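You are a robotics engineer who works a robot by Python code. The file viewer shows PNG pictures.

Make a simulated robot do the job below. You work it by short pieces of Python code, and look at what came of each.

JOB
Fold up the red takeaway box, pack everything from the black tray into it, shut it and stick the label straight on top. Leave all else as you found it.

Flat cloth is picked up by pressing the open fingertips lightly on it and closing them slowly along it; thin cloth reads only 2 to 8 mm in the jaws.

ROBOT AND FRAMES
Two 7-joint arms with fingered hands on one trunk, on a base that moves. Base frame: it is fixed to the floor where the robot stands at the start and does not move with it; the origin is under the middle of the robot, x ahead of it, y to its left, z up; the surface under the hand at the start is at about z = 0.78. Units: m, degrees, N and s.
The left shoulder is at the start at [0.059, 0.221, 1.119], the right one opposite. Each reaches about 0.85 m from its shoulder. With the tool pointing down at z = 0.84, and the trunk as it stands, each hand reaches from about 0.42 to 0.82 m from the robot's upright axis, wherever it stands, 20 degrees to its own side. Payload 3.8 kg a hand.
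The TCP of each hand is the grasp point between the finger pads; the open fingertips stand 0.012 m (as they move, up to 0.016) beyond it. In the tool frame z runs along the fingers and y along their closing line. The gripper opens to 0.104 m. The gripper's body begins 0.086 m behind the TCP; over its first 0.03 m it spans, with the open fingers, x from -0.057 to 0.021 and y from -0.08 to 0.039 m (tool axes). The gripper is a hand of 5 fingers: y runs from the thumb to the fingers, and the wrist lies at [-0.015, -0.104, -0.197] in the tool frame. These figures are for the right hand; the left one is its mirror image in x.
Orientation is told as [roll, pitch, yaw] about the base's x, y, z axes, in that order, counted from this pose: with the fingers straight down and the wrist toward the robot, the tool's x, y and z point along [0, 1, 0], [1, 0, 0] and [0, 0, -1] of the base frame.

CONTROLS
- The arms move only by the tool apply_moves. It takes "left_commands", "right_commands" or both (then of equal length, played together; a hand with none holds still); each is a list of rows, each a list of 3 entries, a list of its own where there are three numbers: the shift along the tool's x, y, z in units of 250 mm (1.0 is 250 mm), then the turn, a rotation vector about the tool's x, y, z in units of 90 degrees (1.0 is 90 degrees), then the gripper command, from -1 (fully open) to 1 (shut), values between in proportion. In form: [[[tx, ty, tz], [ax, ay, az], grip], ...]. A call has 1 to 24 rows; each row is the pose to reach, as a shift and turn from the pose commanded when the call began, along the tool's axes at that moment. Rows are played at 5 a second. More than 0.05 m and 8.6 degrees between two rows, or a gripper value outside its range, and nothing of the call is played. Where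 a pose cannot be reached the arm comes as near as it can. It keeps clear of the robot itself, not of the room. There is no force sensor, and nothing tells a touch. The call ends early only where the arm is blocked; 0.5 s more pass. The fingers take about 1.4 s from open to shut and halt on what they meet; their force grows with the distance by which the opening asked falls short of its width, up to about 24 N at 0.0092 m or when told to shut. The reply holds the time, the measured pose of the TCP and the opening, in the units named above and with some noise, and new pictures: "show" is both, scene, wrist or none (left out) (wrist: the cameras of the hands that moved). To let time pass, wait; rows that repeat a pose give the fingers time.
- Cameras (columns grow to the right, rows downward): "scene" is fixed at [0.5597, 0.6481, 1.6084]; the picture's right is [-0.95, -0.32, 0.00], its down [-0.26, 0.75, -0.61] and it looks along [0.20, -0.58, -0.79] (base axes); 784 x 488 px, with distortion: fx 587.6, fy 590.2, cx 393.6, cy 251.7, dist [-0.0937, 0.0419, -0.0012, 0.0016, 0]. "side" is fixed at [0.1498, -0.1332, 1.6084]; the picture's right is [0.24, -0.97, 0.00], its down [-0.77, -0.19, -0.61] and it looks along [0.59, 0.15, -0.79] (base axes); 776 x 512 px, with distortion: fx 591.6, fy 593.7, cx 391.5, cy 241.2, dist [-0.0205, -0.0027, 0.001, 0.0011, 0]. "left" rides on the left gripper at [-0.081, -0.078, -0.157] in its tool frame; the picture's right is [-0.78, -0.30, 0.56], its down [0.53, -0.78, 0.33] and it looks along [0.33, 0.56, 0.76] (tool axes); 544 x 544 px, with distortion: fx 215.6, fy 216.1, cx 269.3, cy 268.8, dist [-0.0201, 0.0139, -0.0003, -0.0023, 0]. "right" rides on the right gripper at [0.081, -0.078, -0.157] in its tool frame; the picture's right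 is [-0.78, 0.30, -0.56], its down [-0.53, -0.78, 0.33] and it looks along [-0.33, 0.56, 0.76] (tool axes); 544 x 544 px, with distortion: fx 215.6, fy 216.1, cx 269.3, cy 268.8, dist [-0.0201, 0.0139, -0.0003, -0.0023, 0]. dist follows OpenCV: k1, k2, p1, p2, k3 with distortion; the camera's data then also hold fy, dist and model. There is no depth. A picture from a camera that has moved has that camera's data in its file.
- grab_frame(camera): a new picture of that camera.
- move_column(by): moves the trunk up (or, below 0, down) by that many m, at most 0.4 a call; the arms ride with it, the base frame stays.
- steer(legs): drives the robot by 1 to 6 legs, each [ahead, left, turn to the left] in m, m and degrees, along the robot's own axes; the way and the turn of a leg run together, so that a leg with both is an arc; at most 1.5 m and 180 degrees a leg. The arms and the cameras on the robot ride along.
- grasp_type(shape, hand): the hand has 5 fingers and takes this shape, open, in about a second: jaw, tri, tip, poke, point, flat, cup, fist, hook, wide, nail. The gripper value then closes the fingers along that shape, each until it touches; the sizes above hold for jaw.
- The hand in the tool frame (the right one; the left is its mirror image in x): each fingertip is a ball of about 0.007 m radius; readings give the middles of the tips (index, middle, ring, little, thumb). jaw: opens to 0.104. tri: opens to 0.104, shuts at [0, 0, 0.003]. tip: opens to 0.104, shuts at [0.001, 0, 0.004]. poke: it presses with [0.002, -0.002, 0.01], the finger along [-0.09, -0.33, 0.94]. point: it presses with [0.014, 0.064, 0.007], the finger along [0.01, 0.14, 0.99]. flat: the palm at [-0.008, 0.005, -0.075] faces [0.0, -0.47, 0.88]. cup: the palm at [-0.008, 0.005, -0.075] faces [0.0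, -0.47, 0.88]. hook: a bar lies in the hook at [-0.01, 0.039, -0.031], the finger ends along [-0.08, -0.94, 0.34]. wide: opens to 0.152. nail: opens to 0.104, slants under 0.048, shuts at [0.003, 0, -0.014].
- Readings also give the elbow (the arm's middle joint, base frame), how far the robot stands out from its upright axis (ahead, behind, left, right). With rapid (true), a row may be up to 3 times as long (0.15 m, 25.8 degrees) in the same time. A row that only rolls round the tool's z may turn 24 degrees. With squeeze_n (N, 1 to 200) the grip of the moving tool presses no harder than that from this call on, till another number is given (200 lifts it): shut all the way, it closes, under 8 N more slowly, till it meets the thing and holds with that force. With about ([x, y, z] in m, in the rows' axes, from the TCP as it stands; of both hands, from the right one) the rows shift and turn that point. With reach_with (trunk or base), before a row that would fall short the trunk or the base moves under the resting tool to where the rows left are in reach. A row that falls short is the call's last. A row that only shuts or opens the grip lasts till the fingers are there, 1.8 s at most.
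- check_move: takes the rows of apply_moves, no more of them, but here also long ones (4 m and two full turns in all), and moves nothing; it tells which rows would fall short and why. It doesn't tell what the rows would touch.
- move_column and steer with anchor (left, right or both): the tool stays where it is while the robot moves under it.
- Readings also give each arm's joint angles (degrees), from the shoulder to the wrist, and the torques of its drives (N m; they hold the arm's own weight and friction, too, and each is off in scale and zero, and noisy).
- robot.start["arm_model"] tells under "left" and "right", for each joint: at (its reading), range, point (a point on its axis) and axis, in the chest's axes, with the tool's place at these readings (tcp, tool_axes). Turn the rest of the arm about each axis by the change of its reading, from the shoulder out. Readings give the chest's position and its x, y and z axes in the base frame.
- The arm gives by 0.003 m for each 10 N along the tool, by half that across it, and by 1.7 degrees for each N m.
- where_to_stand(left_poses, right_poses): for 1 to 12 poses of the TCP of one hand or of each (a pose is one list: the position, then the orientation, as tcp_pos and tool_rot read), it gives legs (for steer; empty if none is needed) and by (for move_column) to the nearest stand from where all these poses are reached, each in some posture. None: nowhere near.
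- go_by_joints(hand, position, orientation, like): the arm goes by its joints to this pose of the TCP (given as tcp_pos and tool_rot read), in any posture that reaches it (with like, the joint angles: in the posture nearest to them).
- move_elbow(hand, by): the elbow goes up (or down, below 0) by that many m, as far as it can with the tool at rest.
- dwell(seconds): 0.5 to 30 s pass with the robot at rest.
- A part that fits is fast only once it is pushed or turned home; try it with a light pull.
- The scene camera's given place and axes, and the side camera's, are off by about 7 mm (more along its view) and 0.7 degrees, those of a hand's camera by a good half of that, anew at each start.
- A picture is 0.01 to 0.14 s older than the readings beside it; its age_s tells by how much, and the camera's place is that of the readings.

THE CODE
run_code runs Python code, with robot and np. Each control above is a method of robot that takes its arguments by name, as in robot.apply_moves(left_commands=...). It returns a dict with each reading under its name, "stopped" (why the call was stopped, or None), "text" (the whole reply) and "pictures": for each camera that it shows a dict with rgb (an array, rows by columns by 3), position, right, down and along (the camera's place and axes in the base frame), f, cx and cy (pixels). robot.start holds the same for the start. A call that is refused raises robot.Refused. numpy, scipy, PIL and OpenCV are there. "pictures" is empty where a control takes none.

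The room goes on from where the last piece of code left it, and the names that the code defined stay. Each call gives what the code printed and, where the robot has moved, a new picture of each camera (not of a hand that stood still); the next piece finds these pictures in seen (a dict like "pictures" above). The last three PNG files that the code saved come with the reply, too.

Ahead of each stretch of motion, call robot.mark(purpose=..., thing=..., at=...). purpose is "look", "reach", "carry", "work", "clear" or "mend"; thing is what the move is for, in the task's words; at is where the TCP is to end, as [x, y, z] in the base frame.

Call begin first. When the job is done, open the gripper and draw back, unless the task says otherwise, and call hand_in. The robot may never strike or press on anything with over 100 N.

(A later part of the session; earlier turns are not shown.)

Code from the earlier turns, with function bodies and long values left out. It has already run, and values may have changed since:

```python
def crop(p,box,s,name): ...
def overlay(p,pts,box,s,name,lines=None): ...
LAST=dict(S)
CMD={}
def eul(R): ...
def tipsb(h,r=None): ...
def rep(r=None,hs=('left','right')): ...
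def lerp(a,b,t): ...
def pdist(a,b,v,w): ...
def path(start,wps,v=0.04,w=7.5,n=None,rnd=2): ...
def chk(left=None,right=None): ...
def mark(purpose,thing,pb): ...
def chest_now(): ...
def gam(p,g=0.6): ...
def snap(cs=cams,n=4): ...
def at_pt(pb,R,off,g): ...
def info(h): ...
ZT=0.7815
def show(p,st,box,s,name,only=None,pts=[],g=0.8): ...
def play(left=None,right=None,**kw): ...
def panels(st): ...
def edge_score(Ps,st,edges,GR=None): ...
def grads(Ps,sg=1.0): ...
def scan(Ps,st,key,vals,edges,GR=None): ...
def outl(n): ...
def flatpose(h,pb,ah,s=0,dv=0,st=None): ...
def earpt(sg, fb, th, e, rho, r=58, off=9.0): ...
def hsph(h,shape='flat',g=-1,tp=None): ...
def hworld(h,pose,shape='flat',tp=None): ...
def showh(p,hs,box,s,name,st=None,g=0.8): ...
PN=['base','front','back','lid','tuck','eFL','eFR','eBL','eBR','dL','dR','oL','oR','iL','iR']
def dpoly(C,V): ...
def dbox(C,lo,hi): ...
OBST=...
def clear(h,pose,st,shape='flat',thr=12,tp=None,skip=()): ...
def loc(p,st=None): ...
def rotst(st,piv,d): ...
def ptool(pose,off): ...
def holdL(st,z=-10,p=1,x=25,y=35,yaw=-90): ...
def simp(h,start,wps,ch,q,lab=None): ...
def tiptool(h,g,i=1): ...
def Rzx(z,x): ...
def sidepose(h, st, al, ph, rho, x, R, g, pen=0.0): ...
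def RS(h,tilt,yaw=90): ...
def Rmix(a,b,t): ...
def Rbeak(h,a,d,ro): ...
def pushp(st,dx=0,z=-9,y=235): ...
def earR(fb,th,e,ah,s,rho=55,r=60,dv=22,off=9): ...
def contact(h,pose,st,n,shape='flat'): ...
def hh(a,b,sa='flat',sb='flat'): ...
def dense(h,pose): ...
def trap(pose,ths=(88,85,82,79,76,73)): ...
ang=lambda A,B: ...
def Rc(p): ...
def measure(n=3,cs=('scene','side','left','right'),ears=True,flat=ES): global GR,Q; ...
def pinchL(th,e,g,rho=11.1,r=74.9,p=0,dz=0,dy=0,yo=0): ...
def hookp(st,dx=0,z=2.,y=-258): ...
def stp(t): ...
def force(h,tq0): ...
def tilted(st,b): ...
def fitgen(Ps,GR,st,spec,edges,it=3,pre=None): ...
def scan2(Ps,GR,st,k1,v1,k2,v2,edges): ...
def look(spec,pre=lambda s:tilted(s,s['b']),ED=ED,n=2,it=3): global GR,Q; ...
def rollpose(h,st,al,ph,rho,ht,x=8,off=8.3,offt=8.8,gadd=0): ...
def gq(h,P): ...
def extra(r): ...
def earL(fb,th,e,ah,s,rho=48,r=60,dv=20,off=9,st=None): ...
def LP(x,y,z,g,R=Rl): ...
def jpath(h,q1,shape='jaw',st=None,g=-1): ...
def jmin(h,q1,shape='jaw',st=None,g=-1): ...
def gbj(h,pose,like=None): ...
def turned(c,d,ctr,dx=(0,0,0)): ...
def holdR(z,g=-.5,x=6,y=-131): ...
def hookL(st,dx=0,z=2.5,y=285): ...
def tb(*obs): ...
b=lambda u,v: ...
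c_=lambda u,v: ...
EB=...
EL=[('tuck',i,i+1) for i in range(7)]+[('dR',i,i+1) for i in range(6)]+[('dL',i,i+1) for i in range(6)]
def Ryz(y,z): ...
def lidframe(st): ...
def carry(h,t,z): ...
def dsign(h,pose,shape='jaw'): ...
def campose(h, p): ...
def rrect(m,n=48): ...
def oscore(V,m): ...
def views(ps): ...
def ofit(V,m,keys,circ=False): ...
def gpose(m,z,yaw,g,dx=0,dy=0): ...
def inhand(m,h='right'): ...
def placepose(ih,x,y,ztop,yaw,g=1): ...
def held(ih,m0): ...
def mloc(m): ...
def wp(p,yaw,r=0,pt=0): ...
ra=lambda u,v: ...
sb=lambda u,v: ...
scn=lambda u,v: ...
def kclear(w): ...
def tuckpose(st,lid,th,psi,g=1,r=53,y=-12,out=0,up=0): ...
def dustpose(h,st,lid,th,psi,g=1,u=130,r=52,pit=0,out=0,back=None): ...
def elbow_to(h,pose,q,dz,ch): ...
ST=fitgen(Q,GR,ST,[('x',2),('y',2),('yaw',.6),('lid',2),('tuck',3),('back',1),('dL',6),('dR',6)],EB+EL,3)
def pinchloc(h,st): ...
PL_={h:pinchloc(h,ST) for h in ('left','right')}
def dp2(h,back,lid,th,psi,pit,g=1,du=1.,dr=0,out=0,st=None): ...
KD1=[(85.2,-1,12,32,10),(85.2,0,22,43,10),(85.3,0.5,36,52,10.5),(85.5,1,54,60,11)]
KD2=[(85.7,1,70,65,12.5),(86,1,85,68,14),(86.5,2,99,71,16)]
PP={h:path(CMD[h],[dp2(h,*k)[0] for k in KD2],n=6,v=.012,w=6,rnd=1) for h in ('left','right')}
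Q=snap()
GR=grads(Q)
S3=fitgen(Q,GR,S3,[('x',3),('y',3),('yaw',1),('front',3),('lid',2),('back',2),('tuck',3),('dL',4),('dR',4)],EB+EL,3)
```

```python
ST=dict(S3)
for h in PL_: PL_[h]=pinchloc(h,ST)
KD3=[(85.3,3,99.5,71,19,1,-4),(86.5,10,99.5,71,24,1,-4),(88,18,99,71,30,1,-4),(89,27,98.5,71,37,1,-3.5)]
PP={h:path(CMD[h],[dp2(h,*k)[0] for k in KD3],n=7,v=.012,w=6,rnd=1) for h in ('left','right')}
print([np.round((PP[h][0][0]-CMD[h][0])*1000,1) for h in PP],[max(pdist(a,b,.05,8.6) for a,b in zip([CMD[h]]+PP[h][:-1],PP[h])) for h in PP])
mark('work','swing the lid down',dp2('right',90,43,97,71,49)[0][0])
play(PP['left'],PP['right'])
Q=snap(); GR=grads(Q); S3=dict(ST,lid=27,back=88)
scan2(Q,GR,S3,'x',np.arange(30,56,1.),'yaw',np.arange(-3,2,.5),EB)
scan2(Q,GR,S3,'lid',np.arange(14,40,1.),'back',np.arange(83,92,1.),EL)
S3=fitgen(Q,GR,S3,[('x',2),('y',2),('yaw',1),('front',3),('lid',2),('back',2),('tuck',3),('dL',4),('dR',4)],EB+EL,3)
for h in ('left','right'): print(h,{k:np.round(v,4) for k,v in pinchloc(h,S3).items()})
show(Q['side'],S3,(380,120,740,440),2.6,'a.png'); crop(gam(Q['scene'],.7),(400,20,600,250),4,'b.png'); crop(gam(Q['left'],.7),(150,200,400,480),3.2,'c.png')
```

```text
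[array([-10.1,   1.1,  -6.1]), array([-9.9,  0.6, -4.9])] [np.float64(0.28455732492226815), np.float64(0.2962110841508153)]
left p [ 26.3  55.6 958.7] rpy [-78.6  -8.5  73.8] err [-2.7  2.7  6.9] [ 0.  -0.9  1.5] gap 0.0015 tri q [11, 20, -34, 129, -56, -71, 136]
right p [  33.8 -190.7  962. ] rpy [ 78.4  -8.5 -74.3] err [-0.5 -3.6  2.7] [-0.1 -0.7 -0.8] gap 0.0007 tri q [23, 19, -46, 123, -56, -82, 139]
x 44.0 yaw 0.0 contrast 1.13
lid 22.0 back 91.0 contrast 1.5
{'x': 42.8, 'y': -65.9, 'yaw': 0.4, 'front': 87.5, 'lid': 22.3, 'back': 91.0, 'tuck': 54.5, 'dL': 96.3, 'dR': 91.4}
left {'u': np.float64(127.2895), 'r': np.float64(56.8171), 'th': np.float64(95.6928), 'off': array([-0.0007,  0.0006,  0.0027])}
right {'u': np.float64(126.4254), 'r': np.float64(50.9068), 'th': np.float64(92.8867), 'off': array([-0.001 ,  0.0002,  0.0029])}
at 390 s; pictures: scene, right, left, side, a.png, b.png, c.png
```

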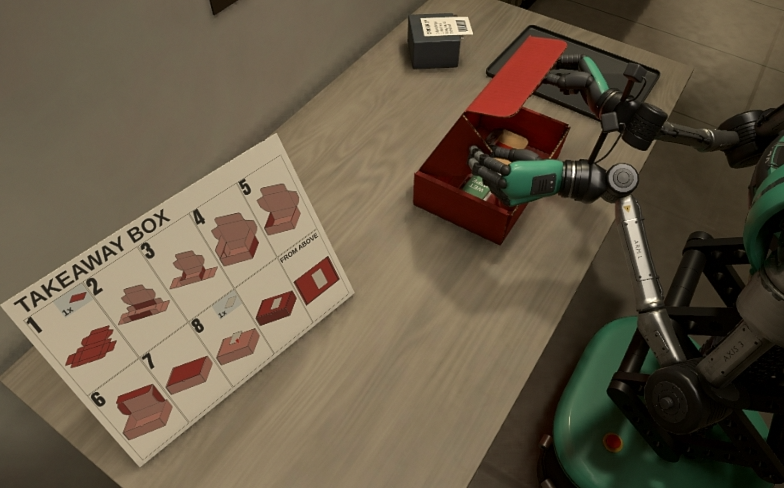

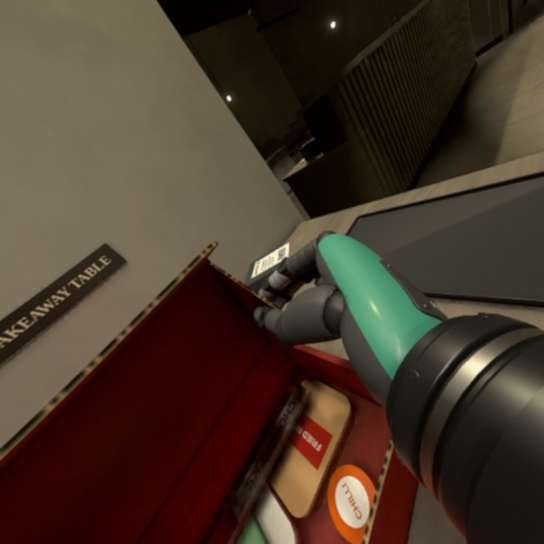

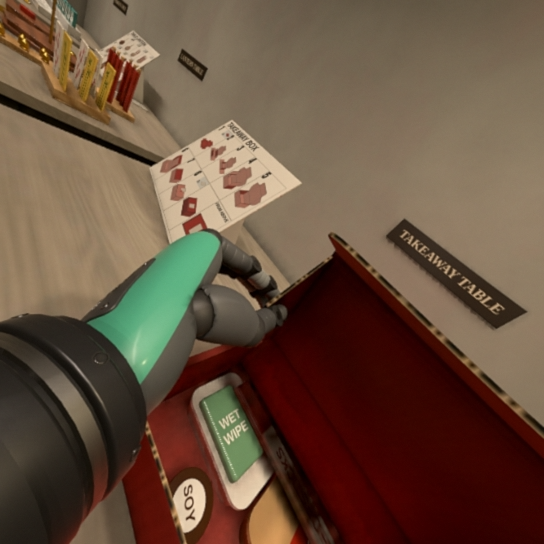

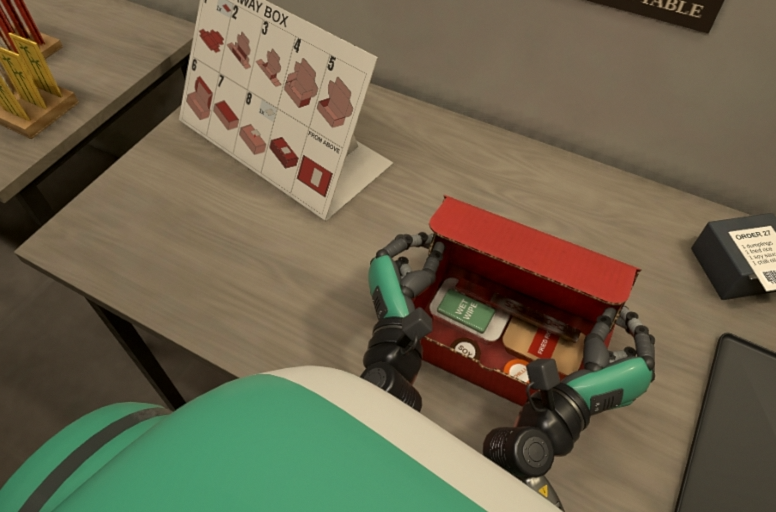

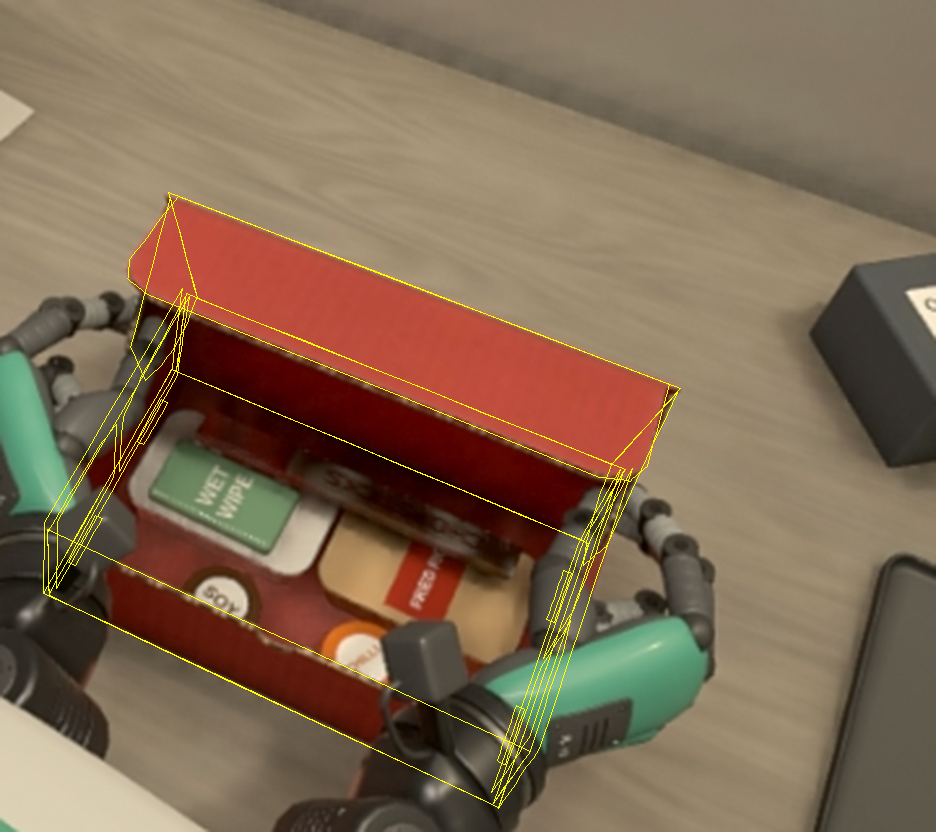

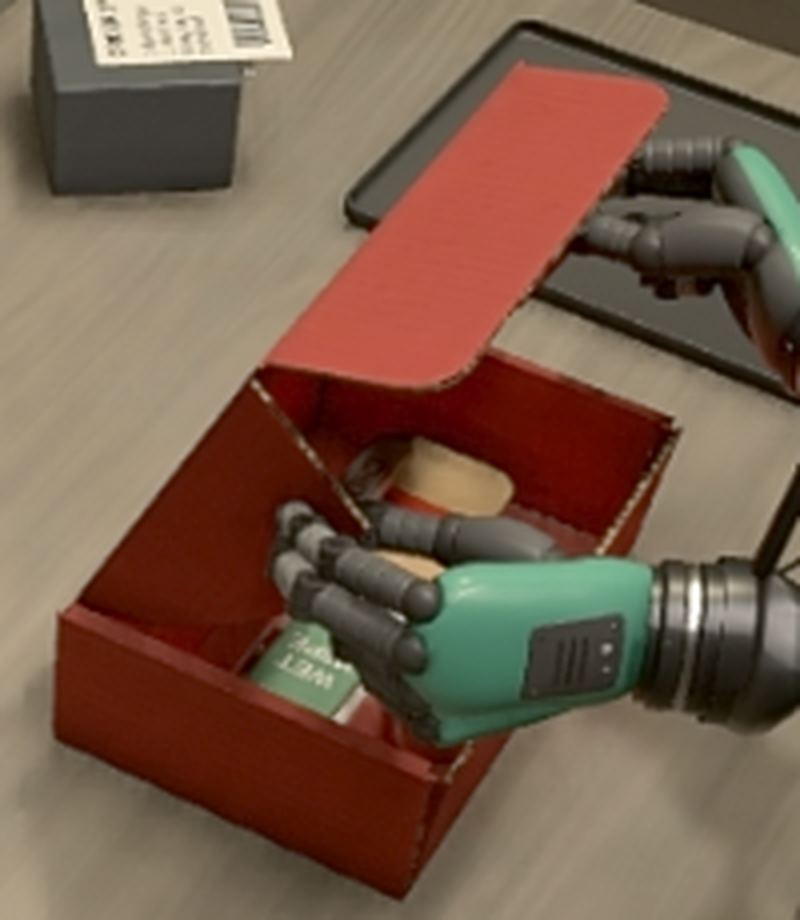

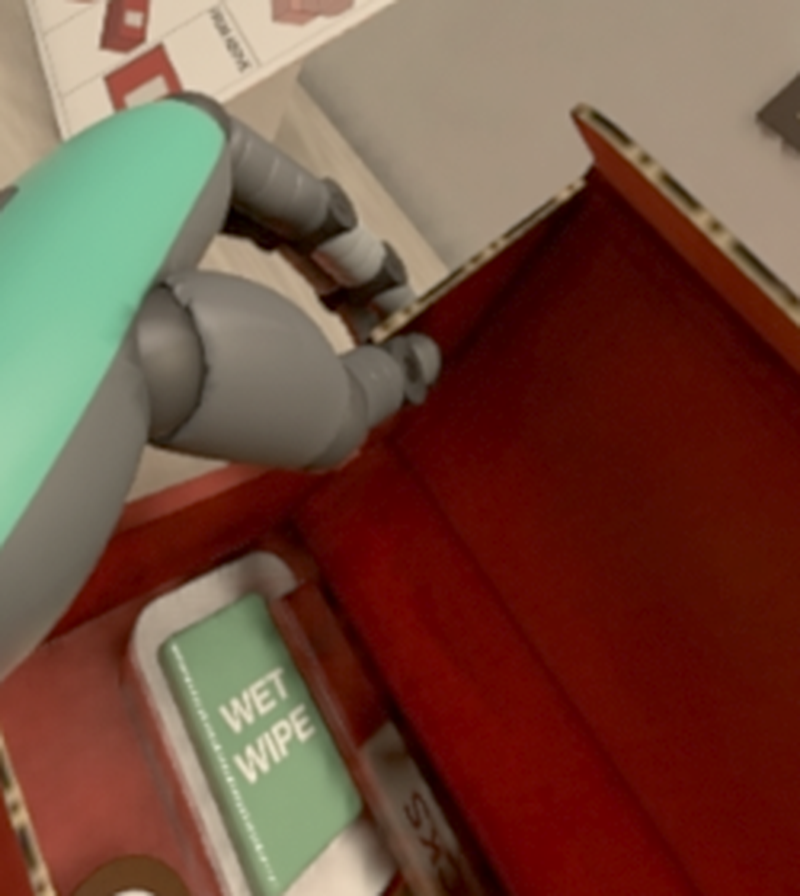

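```python
import inspect
ST=dict(S3)
Q=snap()
print({c:Q[c]['rgb'].shape for c in Q})
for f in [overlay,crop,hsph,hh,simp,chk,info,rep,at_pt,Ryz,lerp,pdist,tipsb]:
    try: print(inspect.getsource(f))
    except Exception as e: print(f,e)
from PIL import Image
Image.fromarray(gam(Q['scene'],0.8)['rgb']).resize((1568,976),Image.LANCZOS).save('a.png')
Image.fromarray(gam(Q['side'],0.8)['rgb']).resize((1552,1024),Image.LANCZOS).save('b.png')
Image.fromarray(np.hstack([gam(Q['left'],0.8)['rgb'],gam(Q['right'],0.8)['rgb']])).resize((1632,816),Image.LANCZOS).save('c.png')
```

```text
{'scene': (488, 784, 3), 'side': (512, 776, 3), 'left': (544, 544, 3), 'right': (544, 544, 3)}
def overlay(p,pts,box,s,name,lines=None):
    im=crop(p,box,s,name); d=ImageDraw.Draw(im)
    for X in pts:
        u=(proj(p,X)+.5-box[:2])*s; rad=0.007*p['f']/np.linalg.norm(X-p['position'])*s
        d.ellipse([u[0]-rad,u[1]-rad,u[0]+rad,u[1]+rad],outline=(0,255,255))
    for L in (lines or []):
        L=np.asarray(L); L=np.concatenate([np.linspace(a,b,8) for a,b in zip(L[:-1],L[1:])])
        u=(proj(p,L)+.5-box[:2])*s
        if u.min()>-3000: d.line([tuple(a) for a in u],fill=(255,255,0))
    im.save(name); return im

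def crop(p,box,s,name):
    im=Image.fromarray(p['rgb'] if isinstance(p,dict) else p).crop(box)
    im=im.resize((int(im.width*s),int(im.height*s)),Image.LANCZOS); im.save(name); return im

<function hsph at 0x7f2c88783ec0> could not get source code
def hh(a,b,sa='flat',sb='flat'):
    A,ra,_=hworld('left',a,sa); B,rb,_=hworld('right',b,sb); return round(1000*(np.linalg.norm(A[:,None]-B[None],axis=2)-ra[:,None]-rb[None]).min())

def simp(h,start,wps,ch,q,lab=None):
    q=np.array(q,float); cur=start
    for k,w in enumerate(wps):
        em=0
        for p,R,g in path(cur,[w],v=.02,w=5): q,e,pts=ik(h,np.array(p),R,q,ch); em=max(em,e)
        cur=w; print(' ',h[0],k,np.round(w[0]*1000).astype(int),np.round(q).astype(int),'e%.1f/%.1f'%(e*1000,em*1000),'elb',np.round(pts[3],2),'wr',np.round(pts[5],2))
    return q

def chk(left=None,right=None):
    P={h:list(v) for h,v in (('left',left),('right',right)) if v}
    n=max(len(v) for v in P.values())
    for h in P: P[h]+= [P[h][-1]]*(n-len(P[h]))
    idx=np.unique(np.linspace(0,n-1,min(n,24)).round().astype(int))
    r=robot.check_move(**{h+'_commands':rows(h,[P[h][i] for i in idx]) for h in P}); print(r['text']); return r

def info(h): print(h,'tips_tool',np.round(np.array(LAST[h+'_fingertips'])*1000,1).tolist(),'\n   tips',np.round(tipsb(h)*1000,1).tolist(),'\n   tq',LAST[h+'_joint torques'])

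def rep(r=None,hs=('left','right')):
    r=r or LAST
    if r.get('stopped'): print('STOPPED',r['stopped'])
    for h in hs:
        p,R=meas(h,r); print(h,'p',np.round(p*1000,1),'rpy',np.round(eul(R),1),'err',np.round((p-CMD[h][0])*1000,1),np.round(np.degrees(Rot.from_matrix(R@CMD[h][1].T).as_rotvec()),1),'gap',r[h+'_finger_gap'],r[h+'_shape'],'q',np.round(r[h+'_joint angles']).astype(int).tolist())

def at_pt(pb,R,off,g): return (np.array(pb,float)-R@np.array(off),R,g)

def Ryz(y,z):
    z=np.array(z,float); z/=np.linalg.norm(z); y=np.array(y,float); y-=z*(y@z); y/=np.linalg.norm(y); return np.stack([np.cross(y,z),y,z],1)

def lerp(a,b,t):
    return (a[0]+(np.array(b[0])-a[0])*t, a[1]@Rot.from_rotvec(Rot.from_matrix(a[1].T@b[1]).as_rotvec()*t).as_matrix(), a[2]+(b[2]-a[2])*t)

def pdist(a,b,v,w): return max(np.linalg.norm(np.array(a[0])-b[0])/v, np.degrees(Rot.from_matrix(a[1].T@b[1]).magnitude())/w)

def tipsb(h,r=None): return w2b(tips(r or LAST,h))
at 390 s; pictures: a.png, b.png, c.png
```

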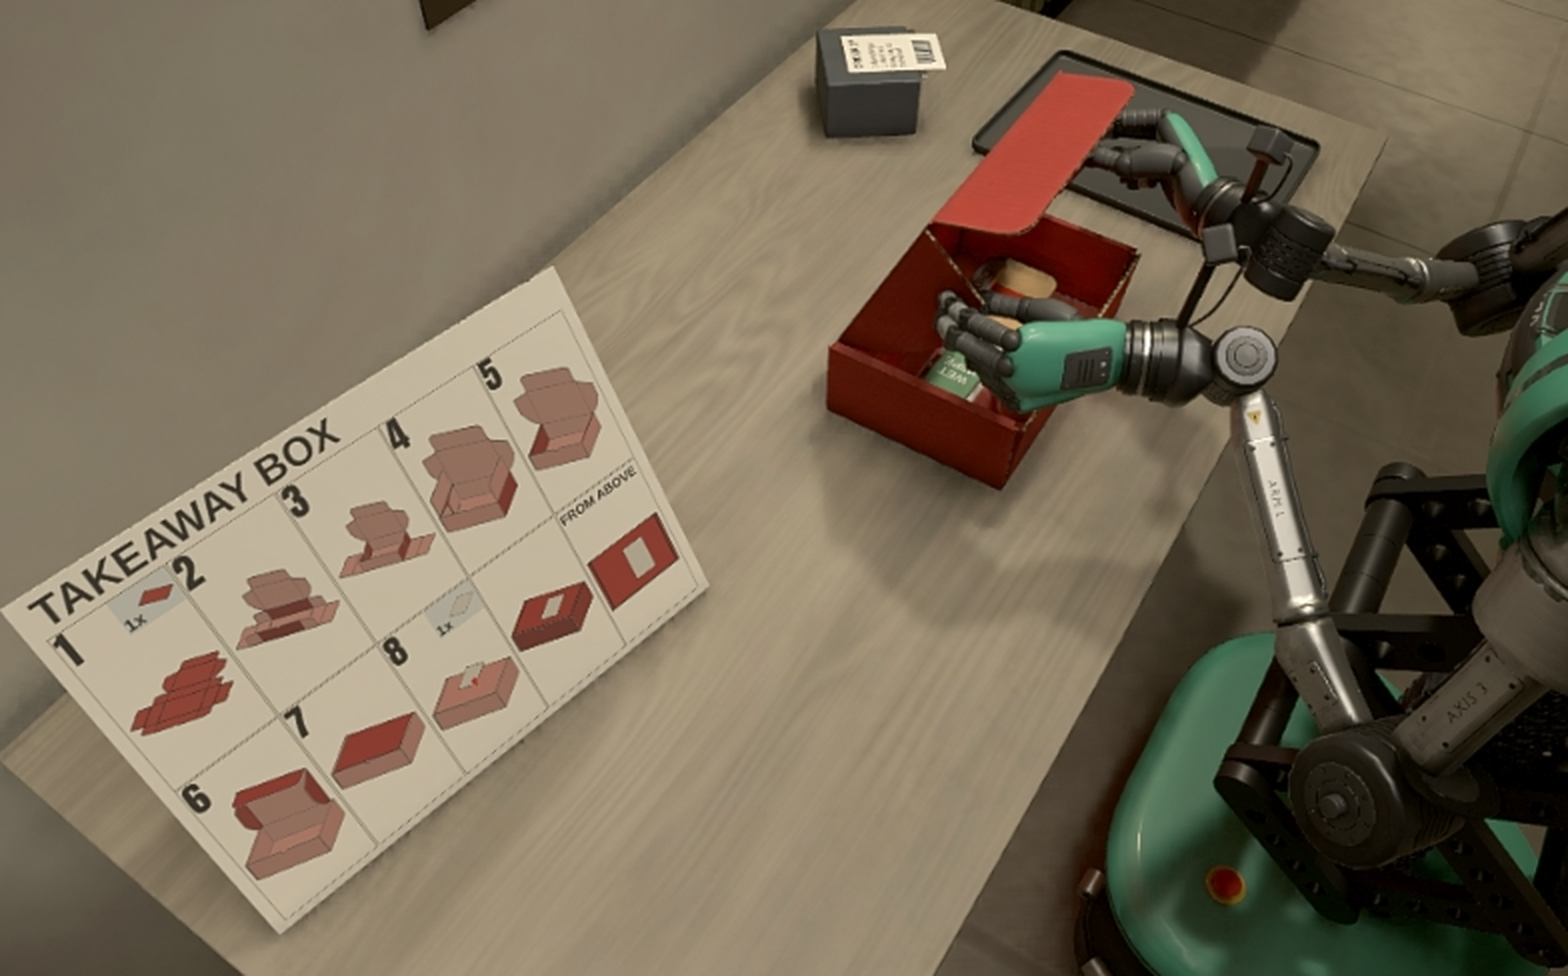

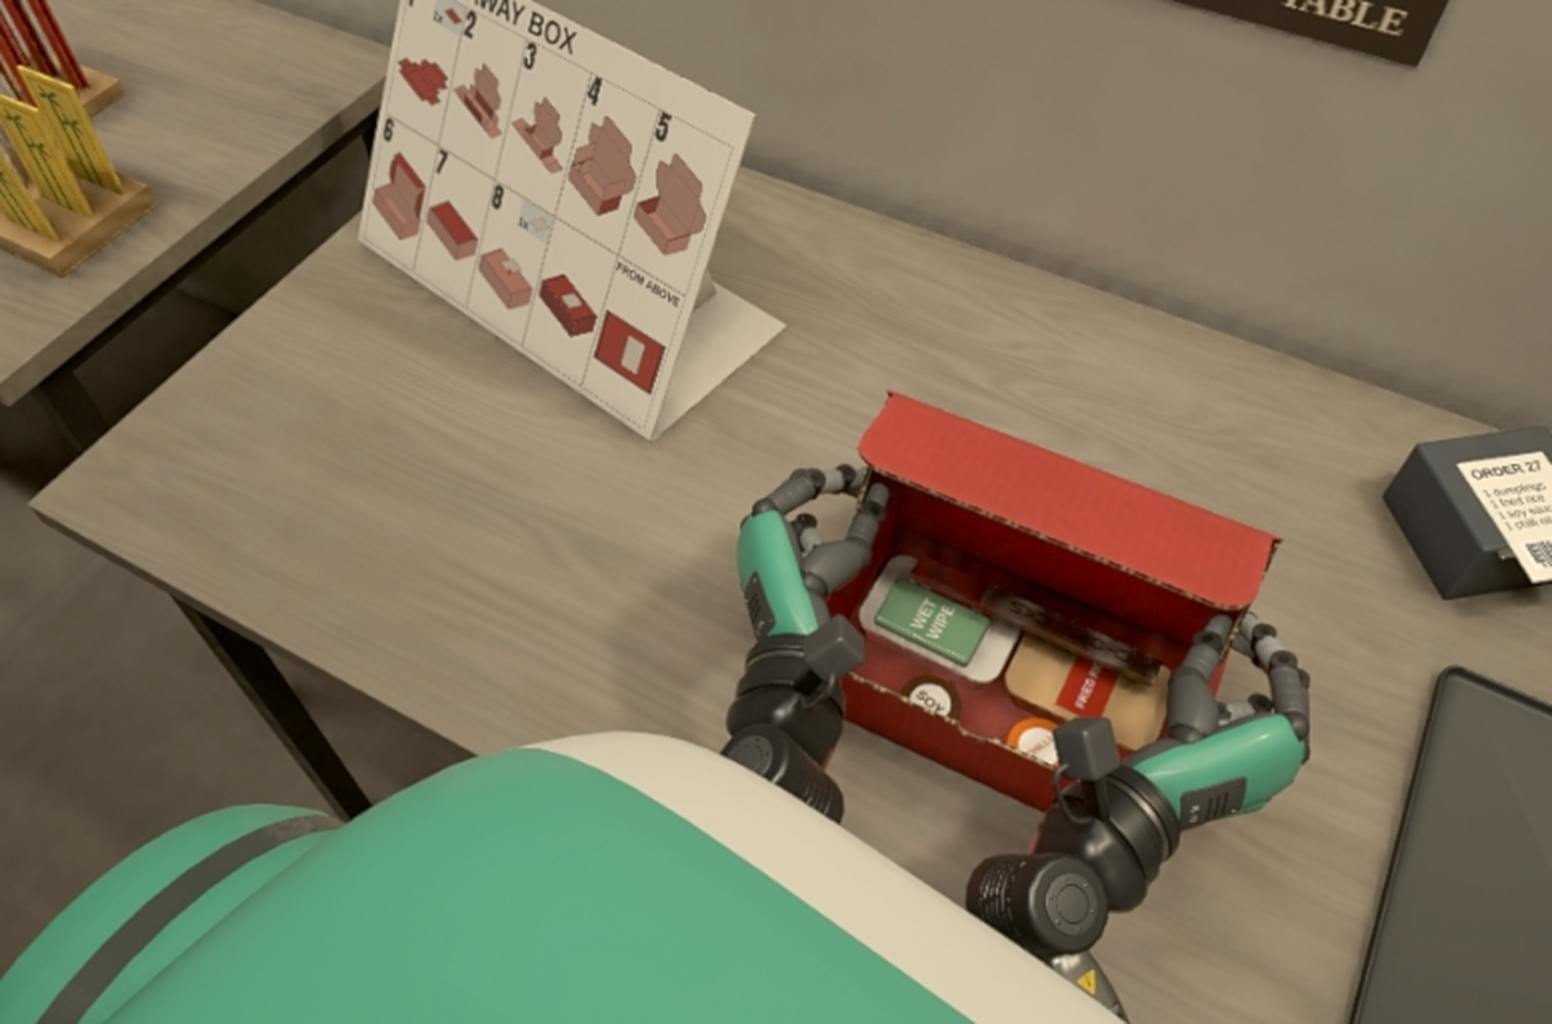

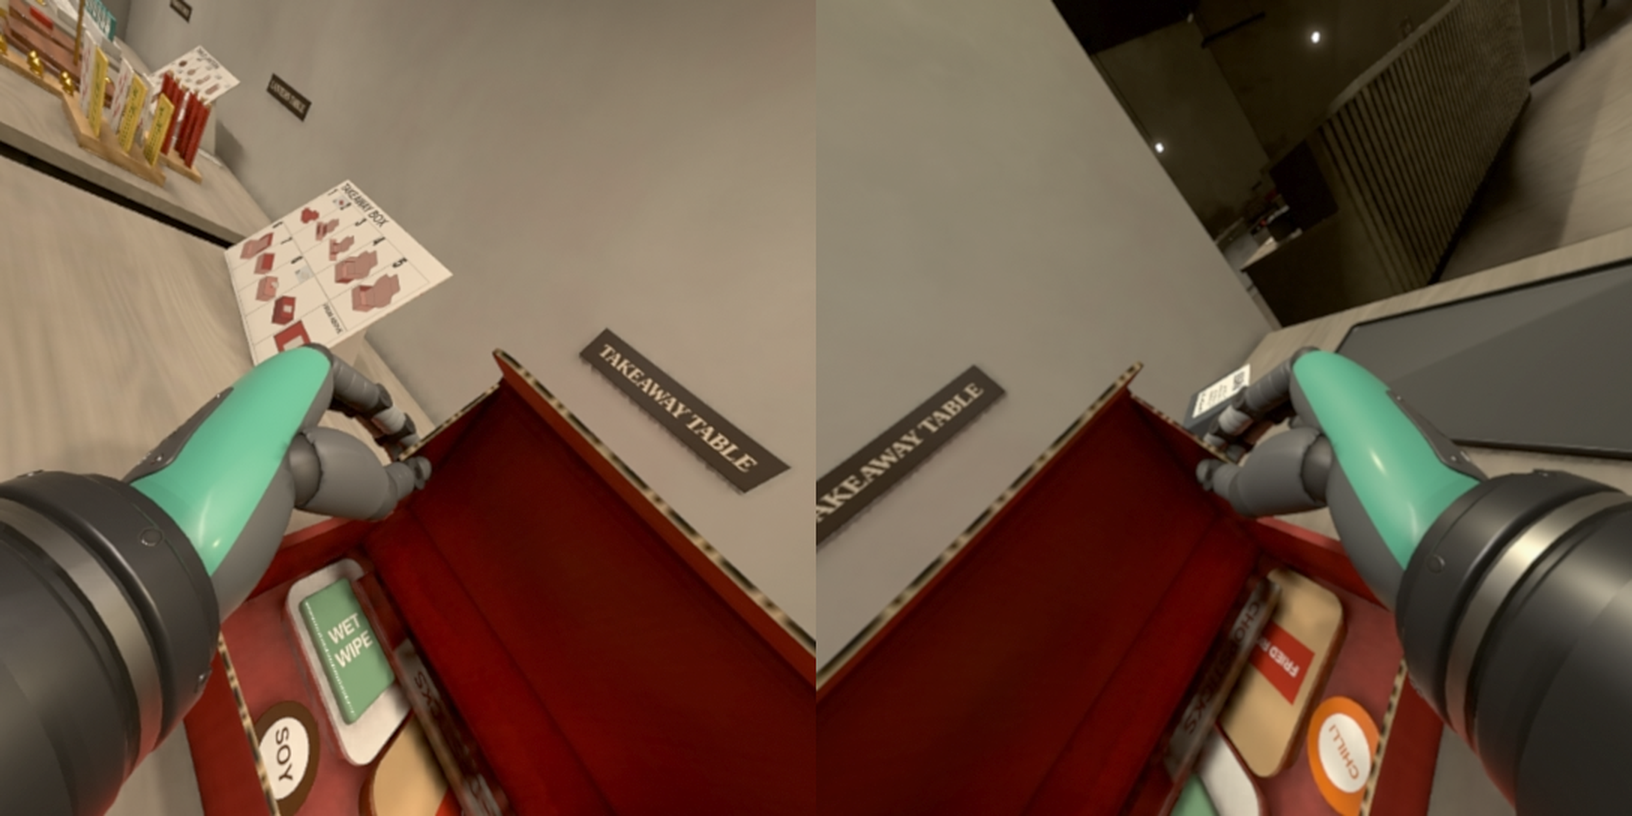

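```python
print('old',PL_)
PLn={h:pinchloc(h,ST) for h in ('left','right')}
print(PLn)
rep(); info('left'); info('right')
print(PN, OBST.keys())
import dis
S,N=hsph('right','jaw',1,None); 
for s,n in zip(S,N): print(n,np.round(s*1000,0))
for h in ('left','right'):
    tp=np.array(LAST[h+'_fingertips'])
    print(h,clear(h,CMD[h],ST,'jaw',25,tp=tp))
```

```text
old {'left': {'u': np.float64(132.178384955488), 'r': np.float64(58.13744262964267), 'th': np.float64(93.51388802083271), 'off': array([-0.00395 , -0.000175,  0.003075])}, 'right': {'u': np.float64(130.8348556456387), 'r': np.float64(50.28382371148458), 'th': np.float64(91.55966243013039), 'off': array([-0.001575,  0.000525,  0.003625])}}
{'left': {'u': np.float64(127.28952430991919), 'r': np.float64(56.81709533258942), 'th': np.float64(95.69279274249337), 'off': array([-0.000725,  0.0006  ,  0.00265 ])}, 'right': {'u': np.float64(126.42535206012836), 'r': np.float64(50.90680096606048), 'th': np.float64(92.88668915794834), 'off': array([-0.00105,  0.0002 ,  0.0029 ])}}
left p [ 26.3  55.6 958.7] rpy [-78.6  -8.5  73.8] err [-2.7  2.7  6.9] [ 0.  -0.9  1.5] gap 0.0015 tri q [11, 20, -34, 129, -56, -71, 136]
right p [  33.8 -190.7  962. ] rpy [ 78.4  -8.5 -74.3] err [-0.5 -3.6  2.7] [-0.1 -0.7 -0.8] gap 0.0007 tri q [23, 19, -46, 123, -56, -82, 139]
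left tips_tool [[-5.1, 7.7, 3.7], [7.2, 7.5, 4.1], [25.1, -4.1, -65.3], [36.8, -4.2, -70.5], [-2.5, -6.4, 1.4]] 
   tips [[32.7, 61.0, 964.1], [31.2, 63.1, 952.0], [-40.6, 72.6, 946.5], [-47.3, 76.0, 936.2], [26.3, 48.7, 959.9]] 
   tq [5.51, -1.33, -1.66, 5.87, 0.35, 1.93, -0.41]
right tips_tool [[5.4, 7.3, 2.3], [-9.8, 5.9, 3.1], [-24.9, -4.0, -64.9], [-36.7, -6.2, -70.8], [0.1, -6.2, 3.1]] 
   tips [[38.8, -196.1, 967.9], [36.8, -197.5, 952.8], [-32.8, -207.1, 950.2], [-40.8, -208.7, 939.6], [35.1, -184.0, 960.6]] 
   tq [4.87, -2.54, -0.91, 4.58, 0.85, 1.48, -0.42]
['base', 'front', 'back', 'lid', 'tuck', 'eFL', 'eFR', 'eBL', 'eBR', 'dL', 'dR', 'oL', 'oR', 'iL', 'iR'] dict_keys(['table', 'tray', 'food'])
index [  8.  27. -72.  11.]
index [  8.  28. -63.  11.]
index [  8.  30. -55.  10.]
index [  7.  31. -46.  10.]
index [  7.  33. -38.   9.]
index [  7.  34. -29.   9.]
index [  7.  34. -29.   9.]
index [  7.  30. -25.   9.]
index [  7.  26. -20.   8.]
index [  7.  23. -15.   8.]
index [  6.  19. -10.   8.]
index [ 6. 15. -6.  8.]
index [ 6. 11. -1.  7.]
index [6. 7. 4. 7.]
middle [-10.  29. -70.  11.]
middle [-10.  31. -61.  11.]
middle [-10.  34. -53.  10.]
middle [-10.  36. -44.  10.]
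middle [-10.  38. -35.   9.]
middle [-10.  40. -26.   9.]
middle [-10.  40. -26.   9.]
middle [-11.  36. -22.   9.]
middle [-11.  31. -18.   8.]
middle [-11.  26. -13.   8.]
middle [-11.  21.  -9.   8.]
middle [-11.  17.  -5.   8.]
middle [-11.  12.  -0.   7.]
middle [-11.   7.   4.   7.]
ring [-27.  26. -73.  11.]
ring [-27.  28. -65.  11.]
ring [-27.  30. -56.  10.]
ring [-27.  33. -48.  10.]
ring [-27.  35. -40.   9.]
ring [-27.  37. -32.   9.]
ring [-27.  37. -32.   9.]
ring [-27.  33. -27.   9.]
ring [-27.  29. -23.   8.]
ring [-27.  25. -18.   8.]
ring [-27.  20. -14.   8.]
ring [-27.  16.  -9.   8.]
ring [-27.  12.  -5.   7.]
ring [-27.   8.   0.   7.]
little [-43.  20. -78.  11.]
little [-43.  21. -71.  11.]
little [-43.  22. -64.  10.]
little [-43.  23. -57.  10.]
little [-43.  25. -50.   9.]
little [-42.  26. -43.   9.]
little [-42.  26. -43.   9.]
little [-42.  24. -39.   9.]
little [-42.  21. -34.   8.]
little [-42.  19. -30.   8.]
little [-42.  17. -25.   8.]
little [-42.  15. -21.   8.]
little [-42.  12. -16.   7.]
little [-42.  10. -12.   7.]
palm [  8.  18. -84.  15.]
palm [  6.   7. -92.  16.]
palm [  5.  -4. -99.  17.]
palm [   3.  -16. -107.   17.]
palm [   2.  -27. -114.   18.]
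palm [   0.  -38. -122.   19.]
palm [-10.  18. -84.  15.]
palm [-10.   7. -92.  16.]
palm [-10.  -4. -99.  17.]
palm [ -10.  -16. -107.   17.]
palm [ -11.  -27. -114.   18.]
palm [ -11.  -38. -122.   19.]
palm [-27.  18. -84.  15.]
palm [-26.   7. -92.  16.]
palm [-25.  -4. -99.  17.]
palm [ -24.  -16. -107.   17.]
palm [ -22.  -27. -114.   18.]
palm [ -21.  -38. -122.   19.]
palm [-43.  18. -84.  15.]
palm [-41.   7. -92.  16.]
palm [-38.  -4. -99.  17.]
palm [ -36.  -16. -107.   17.]
palm [ -33.  -27. -114.   18.]
palm [ -31.  -38. -122.   19.]
thumb [   0.  -34. -104.   18.]
thumb [  0. -34. -94.  17.]
thumb [  1. -34. -83.  16.]
thumb [  2. -35. -72.  14.]
thumb [  2. -35. -62.  13.]
thumb [  2. -35. -62.  12.]
thumb [  2. -31. -53.  11.]
thumb [  1. -27. -43.  11.]
thumb [  1. -23. -34.  10.]
thumb [  1. -20. -25.   9.]
thumb [  1. -16. -16.   9.]
thumb [  0. -12.  -6.   8.]
thumb [ 0. -8.  3.  8.]
wrist [ -15.  -58. -146.   32.]
wrist [ -15.  -73. -163.   36.]
wrist [ -15.  -89. -180.   41.]
wrist [ -15. -104. -197.   45.]
cam [  78.  -80. -163.   20.]
cam [  50.  -82. -170.   10.]
left {'dL': 'thumb -7'}
right {'dR': 'ring -8'}
at 390 s; pictures: none, as the robot has not moved
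```

```python
PL_.update(PLn)
def hsph_tri(h,g):
    S,N=hsph(h,'jaw',g,None); keep=[i for i,n in enumerate(N) if n not in('ring','little')]
    S=S[keep]; N=[N[i] for i in keep]; sg=-1 if h=='left' else 1
    ex=[];en=[]
    for nm,pts in (('ring',[(-27,26,-73),(-27,18,-35),(-26,-2,-42),(-25,-4,-65)]),('little',[(-43,20,-78),(-41,12,-46),(-38,-4,-52),(-37,-5,-70)])):
        for a,b in zip(pts[:-1],pts[1:]):
            for t in np.linspace(0,1,4):
                p=np.array(a)*(1-t)+np.array(b)*t; ex.append([sg*p[0]/1000,p[1]/1000,p[2]/1000,.009]); en.append(nm)
    return np.vstack([S,ex]),N+en
def clear3(h,pose,st,thr=15,skip=(),shape='tri'):
    S,N=hsph_tri(h,pose[2]) if shape=='tri' else hsph(h,shape,pose[2],None)
    C=S[:,:3]@pose[1].T+pose[0]; r=S[:,3]; pn=panels(st); out={}
    for n in PN:
        if n in skip: continue
        d=(dpoly(C,pn[n])-r-.00125)*1000; i=d.argmin()
        if d[i]<thr: out[n]='%s %.0f'%(N[i],d[i])
    return out
for lid,pit in ((22.3,37),(32,44),(40,49),(45,52),(45,45),(50,55),(50,48)):
    for h in ('left','right'):
        p,s=dp2(h,90,lid,97,71,pit,1,-3)
        print(lid,pit,h,np.round(p[0]*1000),np.round(eul(p[1])),clear3(h,p,s,25,skip=('dL','dR')))
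    a=dp2('left',90,lid,97,71,pit,1,-3)[0];b=dp2('right',90,lid,97,71,pit,1,-3)[0]; print('   hh',hh(a,b,'jaw','jaw'))
for h in ('left','right'): print(h,np.round(CMD[h][0]*1000),np.round(eul(CMD[h][1])))
# flap edge depth below the wall top vs lid angle
for lid in (22,30,35,40,45,50,55,60):
    pn=panels(dict(ST,lid=lid,back=90,dL=90)); print(lid,np.round((pn['dL'][:,2]-ZT)*1000-83).tolist(),'tuck tip',np.round((pn['tuck'][3]-[ST['x']/1000,0,ZT])*1000))
```

```text
22.3 37 left [ 31.  54. 958.] [-74.  -7.  73.] {}
22.3 37 right [  39. -187.  961.] [ 74.  -7. -72.] {}
   hh 63
32 44 left [ 16.  54. 940.] [-77. -10.  74.] {}
32 44 right [  24. -187.  944.] [ 77. -10. -73.] {}
   hh 54
40 49 left [  7.  54. 923.] [-79. -12.  76.] {'front': 'little 21', 'eFL': 'little 23', 'oL': 'little 20', 'iL': 'little 20'}
40 49 right [  14. -187.  928.] [ 79. -12. -75.] {'oR': 'little 25'}
   hh 46
45 52 left [  2.  54. 912.] [-81. -13.  77.] {'front': 'little 8', 'eFL': 'little 10', 'oL': 'little 7', 'iL': 'little 9'}
45 52 right [   9. -187.  917.] [ 81. -13. -76.] {'front': 'little 14', 'eFR': 'little 16', 'oR': 'little 12', 'iR': 'little 13'}
   hh 41
45 45 left [  2.  54. 912.] [-88. -13.  77.] {'front': 'little 2', 'eFL': 'little 3', 'oL': 'little 0', 'iL': 'little 1'}
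45 45 right [   9. -187.  917.] [ 88. -13. -76.] {'front': 'little 7', 'eFR': 'little 9', 'oR': 'little 5', 'iR': 'little 6'}
   hh 52
50 55 left [ -1.  54. 901.] [-83. -14.  78.] {'front': 'little -5', 'eFL': 'little -3', 'oL': 'little -5', 'iL': 'little 0'}
50 55 right [   5. -187.  906.] [ 83. -14. -77.] {'front': 'little 0', 'eFR': 'little 3', 'oR': 'little -0', 'iR': 'little 2'}
   hh 36
50 48 left [ -1.  54. 900.] [-90. -14.  78.] {'front': 'little -7', 'eFL': 'little -8', 'oL': 'little -9', 'iL': 'little -4'}
50 48 right [   5. -187.  906.] [ 90. -14. -77.] {'front': 'little -5', 'eFR': 'little -3', 'oR': 'little -7', 'iR': 'little -4'}
   hh 48
left [ 29.  53. 952.] [-78.  -8.  72.]
right [  34. -187.  959.] [ 78.  -8. -73.]
22 [2.0, -1.0, 5.0, 22.0, 45.0, 108.0, 159.0] tuck tip [ -50. -171.  267.]
30 [2.0, -3.0, -1.0, 12.0, 31.0, 90.0, 149.0] tuck tip [ -74. -171.  245.]
35 [2.0, -5.0, -4.0, 6.0, 22.0, 77.0, 141.0] tuck tip [ -88. -172.  230.]
40 [2.0, -7.0, -8.0, -1.0, 13.0, 65.0, 132.0] tuck tip [-100. -172.  214.]
45 [1.0, -8.0, -11.0, -7.0, 3.0, 51.0, 122.0] tuck tip [-111. -172.  197.]
50 [1.0, -10.0, -15.0, -13.0, -6.0, 38.0, 111.0] tuck tip [-120. -172.  179.]
55 [1.0, -12.0, -18.0, -19.0, -15.0, 24.0, 99.0] tuck tip [-127. -172.  160.]
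60 [1.0, -13.0, -21.0, -25.0, -25.0, 9.0, 86.0] tuck tip [-133. -172.  141.]
at 390 s; pictures: none, as the robot has not moved
```

```python
W={h:[dp2(h,90,l,97.5,71,p,1,du)[0] for l,p,du in ((26,40,-5),(31,44,-4),(37,48,-3.5),(43.5,53,-3))] for h in ('left','right')}
ch=chest_now()
for h in W: simp(h,CMD[h],W[h],ch,LAST[h+'_joint angles'])
mark('work','lid of the red takeaway box',W['right'][-1][0])
play(path(CMD['left'],W['left'],n=8),path(CMD['right'],W['right'],n=8))
Q=snap(); GR={c:grads(Q[c]) for c in Q} if False else None
print(EB,EL)
Image.fromarray(np.hstack([gam(Q['left'],0.6)['rgb'],gam(Q['right'],0.6)['rgb']])).resize((1632,816),Image.LANCZOS).save('c.png')
s=dict(ST,lid=41,back=90.5,dL=93,dR=93)
show(Q['scene'],s,(380,20,680,270),5,'a.png',g=.7); show(Q['side'],s,(340,170,690,450),4,'b.png',g=.7)
```

```text
l 0 [ 26  54 950] [ 11  19 -34 129 -53 -73 132] e0.0/0.0 elb [-0.41  0.21  0.84] wr [-0.19  0.01  0.97]
  l 1 [ 18  54 941] [  9  20 -35 129 -57 -73 135] e0.0/0.0 elb [-0.42  0.21  0.84] wr [-0.2   0.    0.96]
  l 2 [ 11  54 929] [  7  21 -37 127 -63 -72 139] e0.0/0.0 elb [-0.43  0.22  0.84] wr [-0.21 -0.    0.94]
  l 3 [  4  54 916] [  6  22 -38 125 -68 -72 144] e0.0/0.0 elb [-0.44  0.22  0.84] wr [-0.21 -0.    0.91]
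  r 0 [  34 -187  953] [ 23  19 -45 124 -53 -82 136] e0.0/0.0 elb [-0.36 -0.39  0.85] wr [-0.18 -0.14  0.98]
  r 1 [  26 -187  945] [ 21  20 -47 124 -56 -82 138] e0.0/0.0 elb [-0.37 -0.39  0.85] wr [-0.19 -0.14  0.96]
  r 2 [  18 -187  934] [ 20  21 -49 122 -61 -82 142] e0.0/0.0 elb [-0.38 -0.4   0.85] wr [-0.2  -0.14  0.94]
  r 3 [  10 -187  921] [ 18  22 -51 120 -65 -82 145] e0.0/0.0 elb [-0.39 -0.4   0.85] wr [-0.21 -0.13  0.92]
left p [  1.7  55.3 921.2] rpy [-79.8 -13.   77.5] err [-2.   1.8  5.6] [-0.1 -0.9  0.9] gap 0.0013 tri q [6, 22, -38, 126, -69, -73, 144]
right p [  10.6 -191.1  923.5] rpy [ 79.7 -13.  -76.1] err [ 0.2 -4.5  2.7] [ 0.1 -0.8 -0.4] gap 0.0002 tri q [19, 22, -51, 120, -66, -82, 146]
[('front', 0, 1), ('front', 1, 2), ('front', 2, 3), ('front', 3, 0), ('oL', 3, 0), ('oL', 2, 3), ('oL', 1, 2), ('oR', 1, 2), ('oR', 0, 1), ('oR', 3, 0), ('iL', 1, 2), ('iR', 1, 2)] [('tuck', 0, 1), ('tuck', 1, 2), ('tuck', 2, 3), ('tuck', 3, 4), ('tuck', 4, 5), ('tuck', 5, 6), ('tuck', 6, 7), ('dR', 0, 1), ('dR', 1, 2), ('dR', 2, 3), ('dR', 3, 4), ('dR', 4, 5), ('dR', 5, 6), ('dL', 0, 1), ('dL', 1, 2), ('dL', 2, 3), ('dL', 3, 4), ('dL', 4, 5), ('dL', 5, 6)]
at 392 s; pictures: scene, right, left, side, c.png, a.png, b.png
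```

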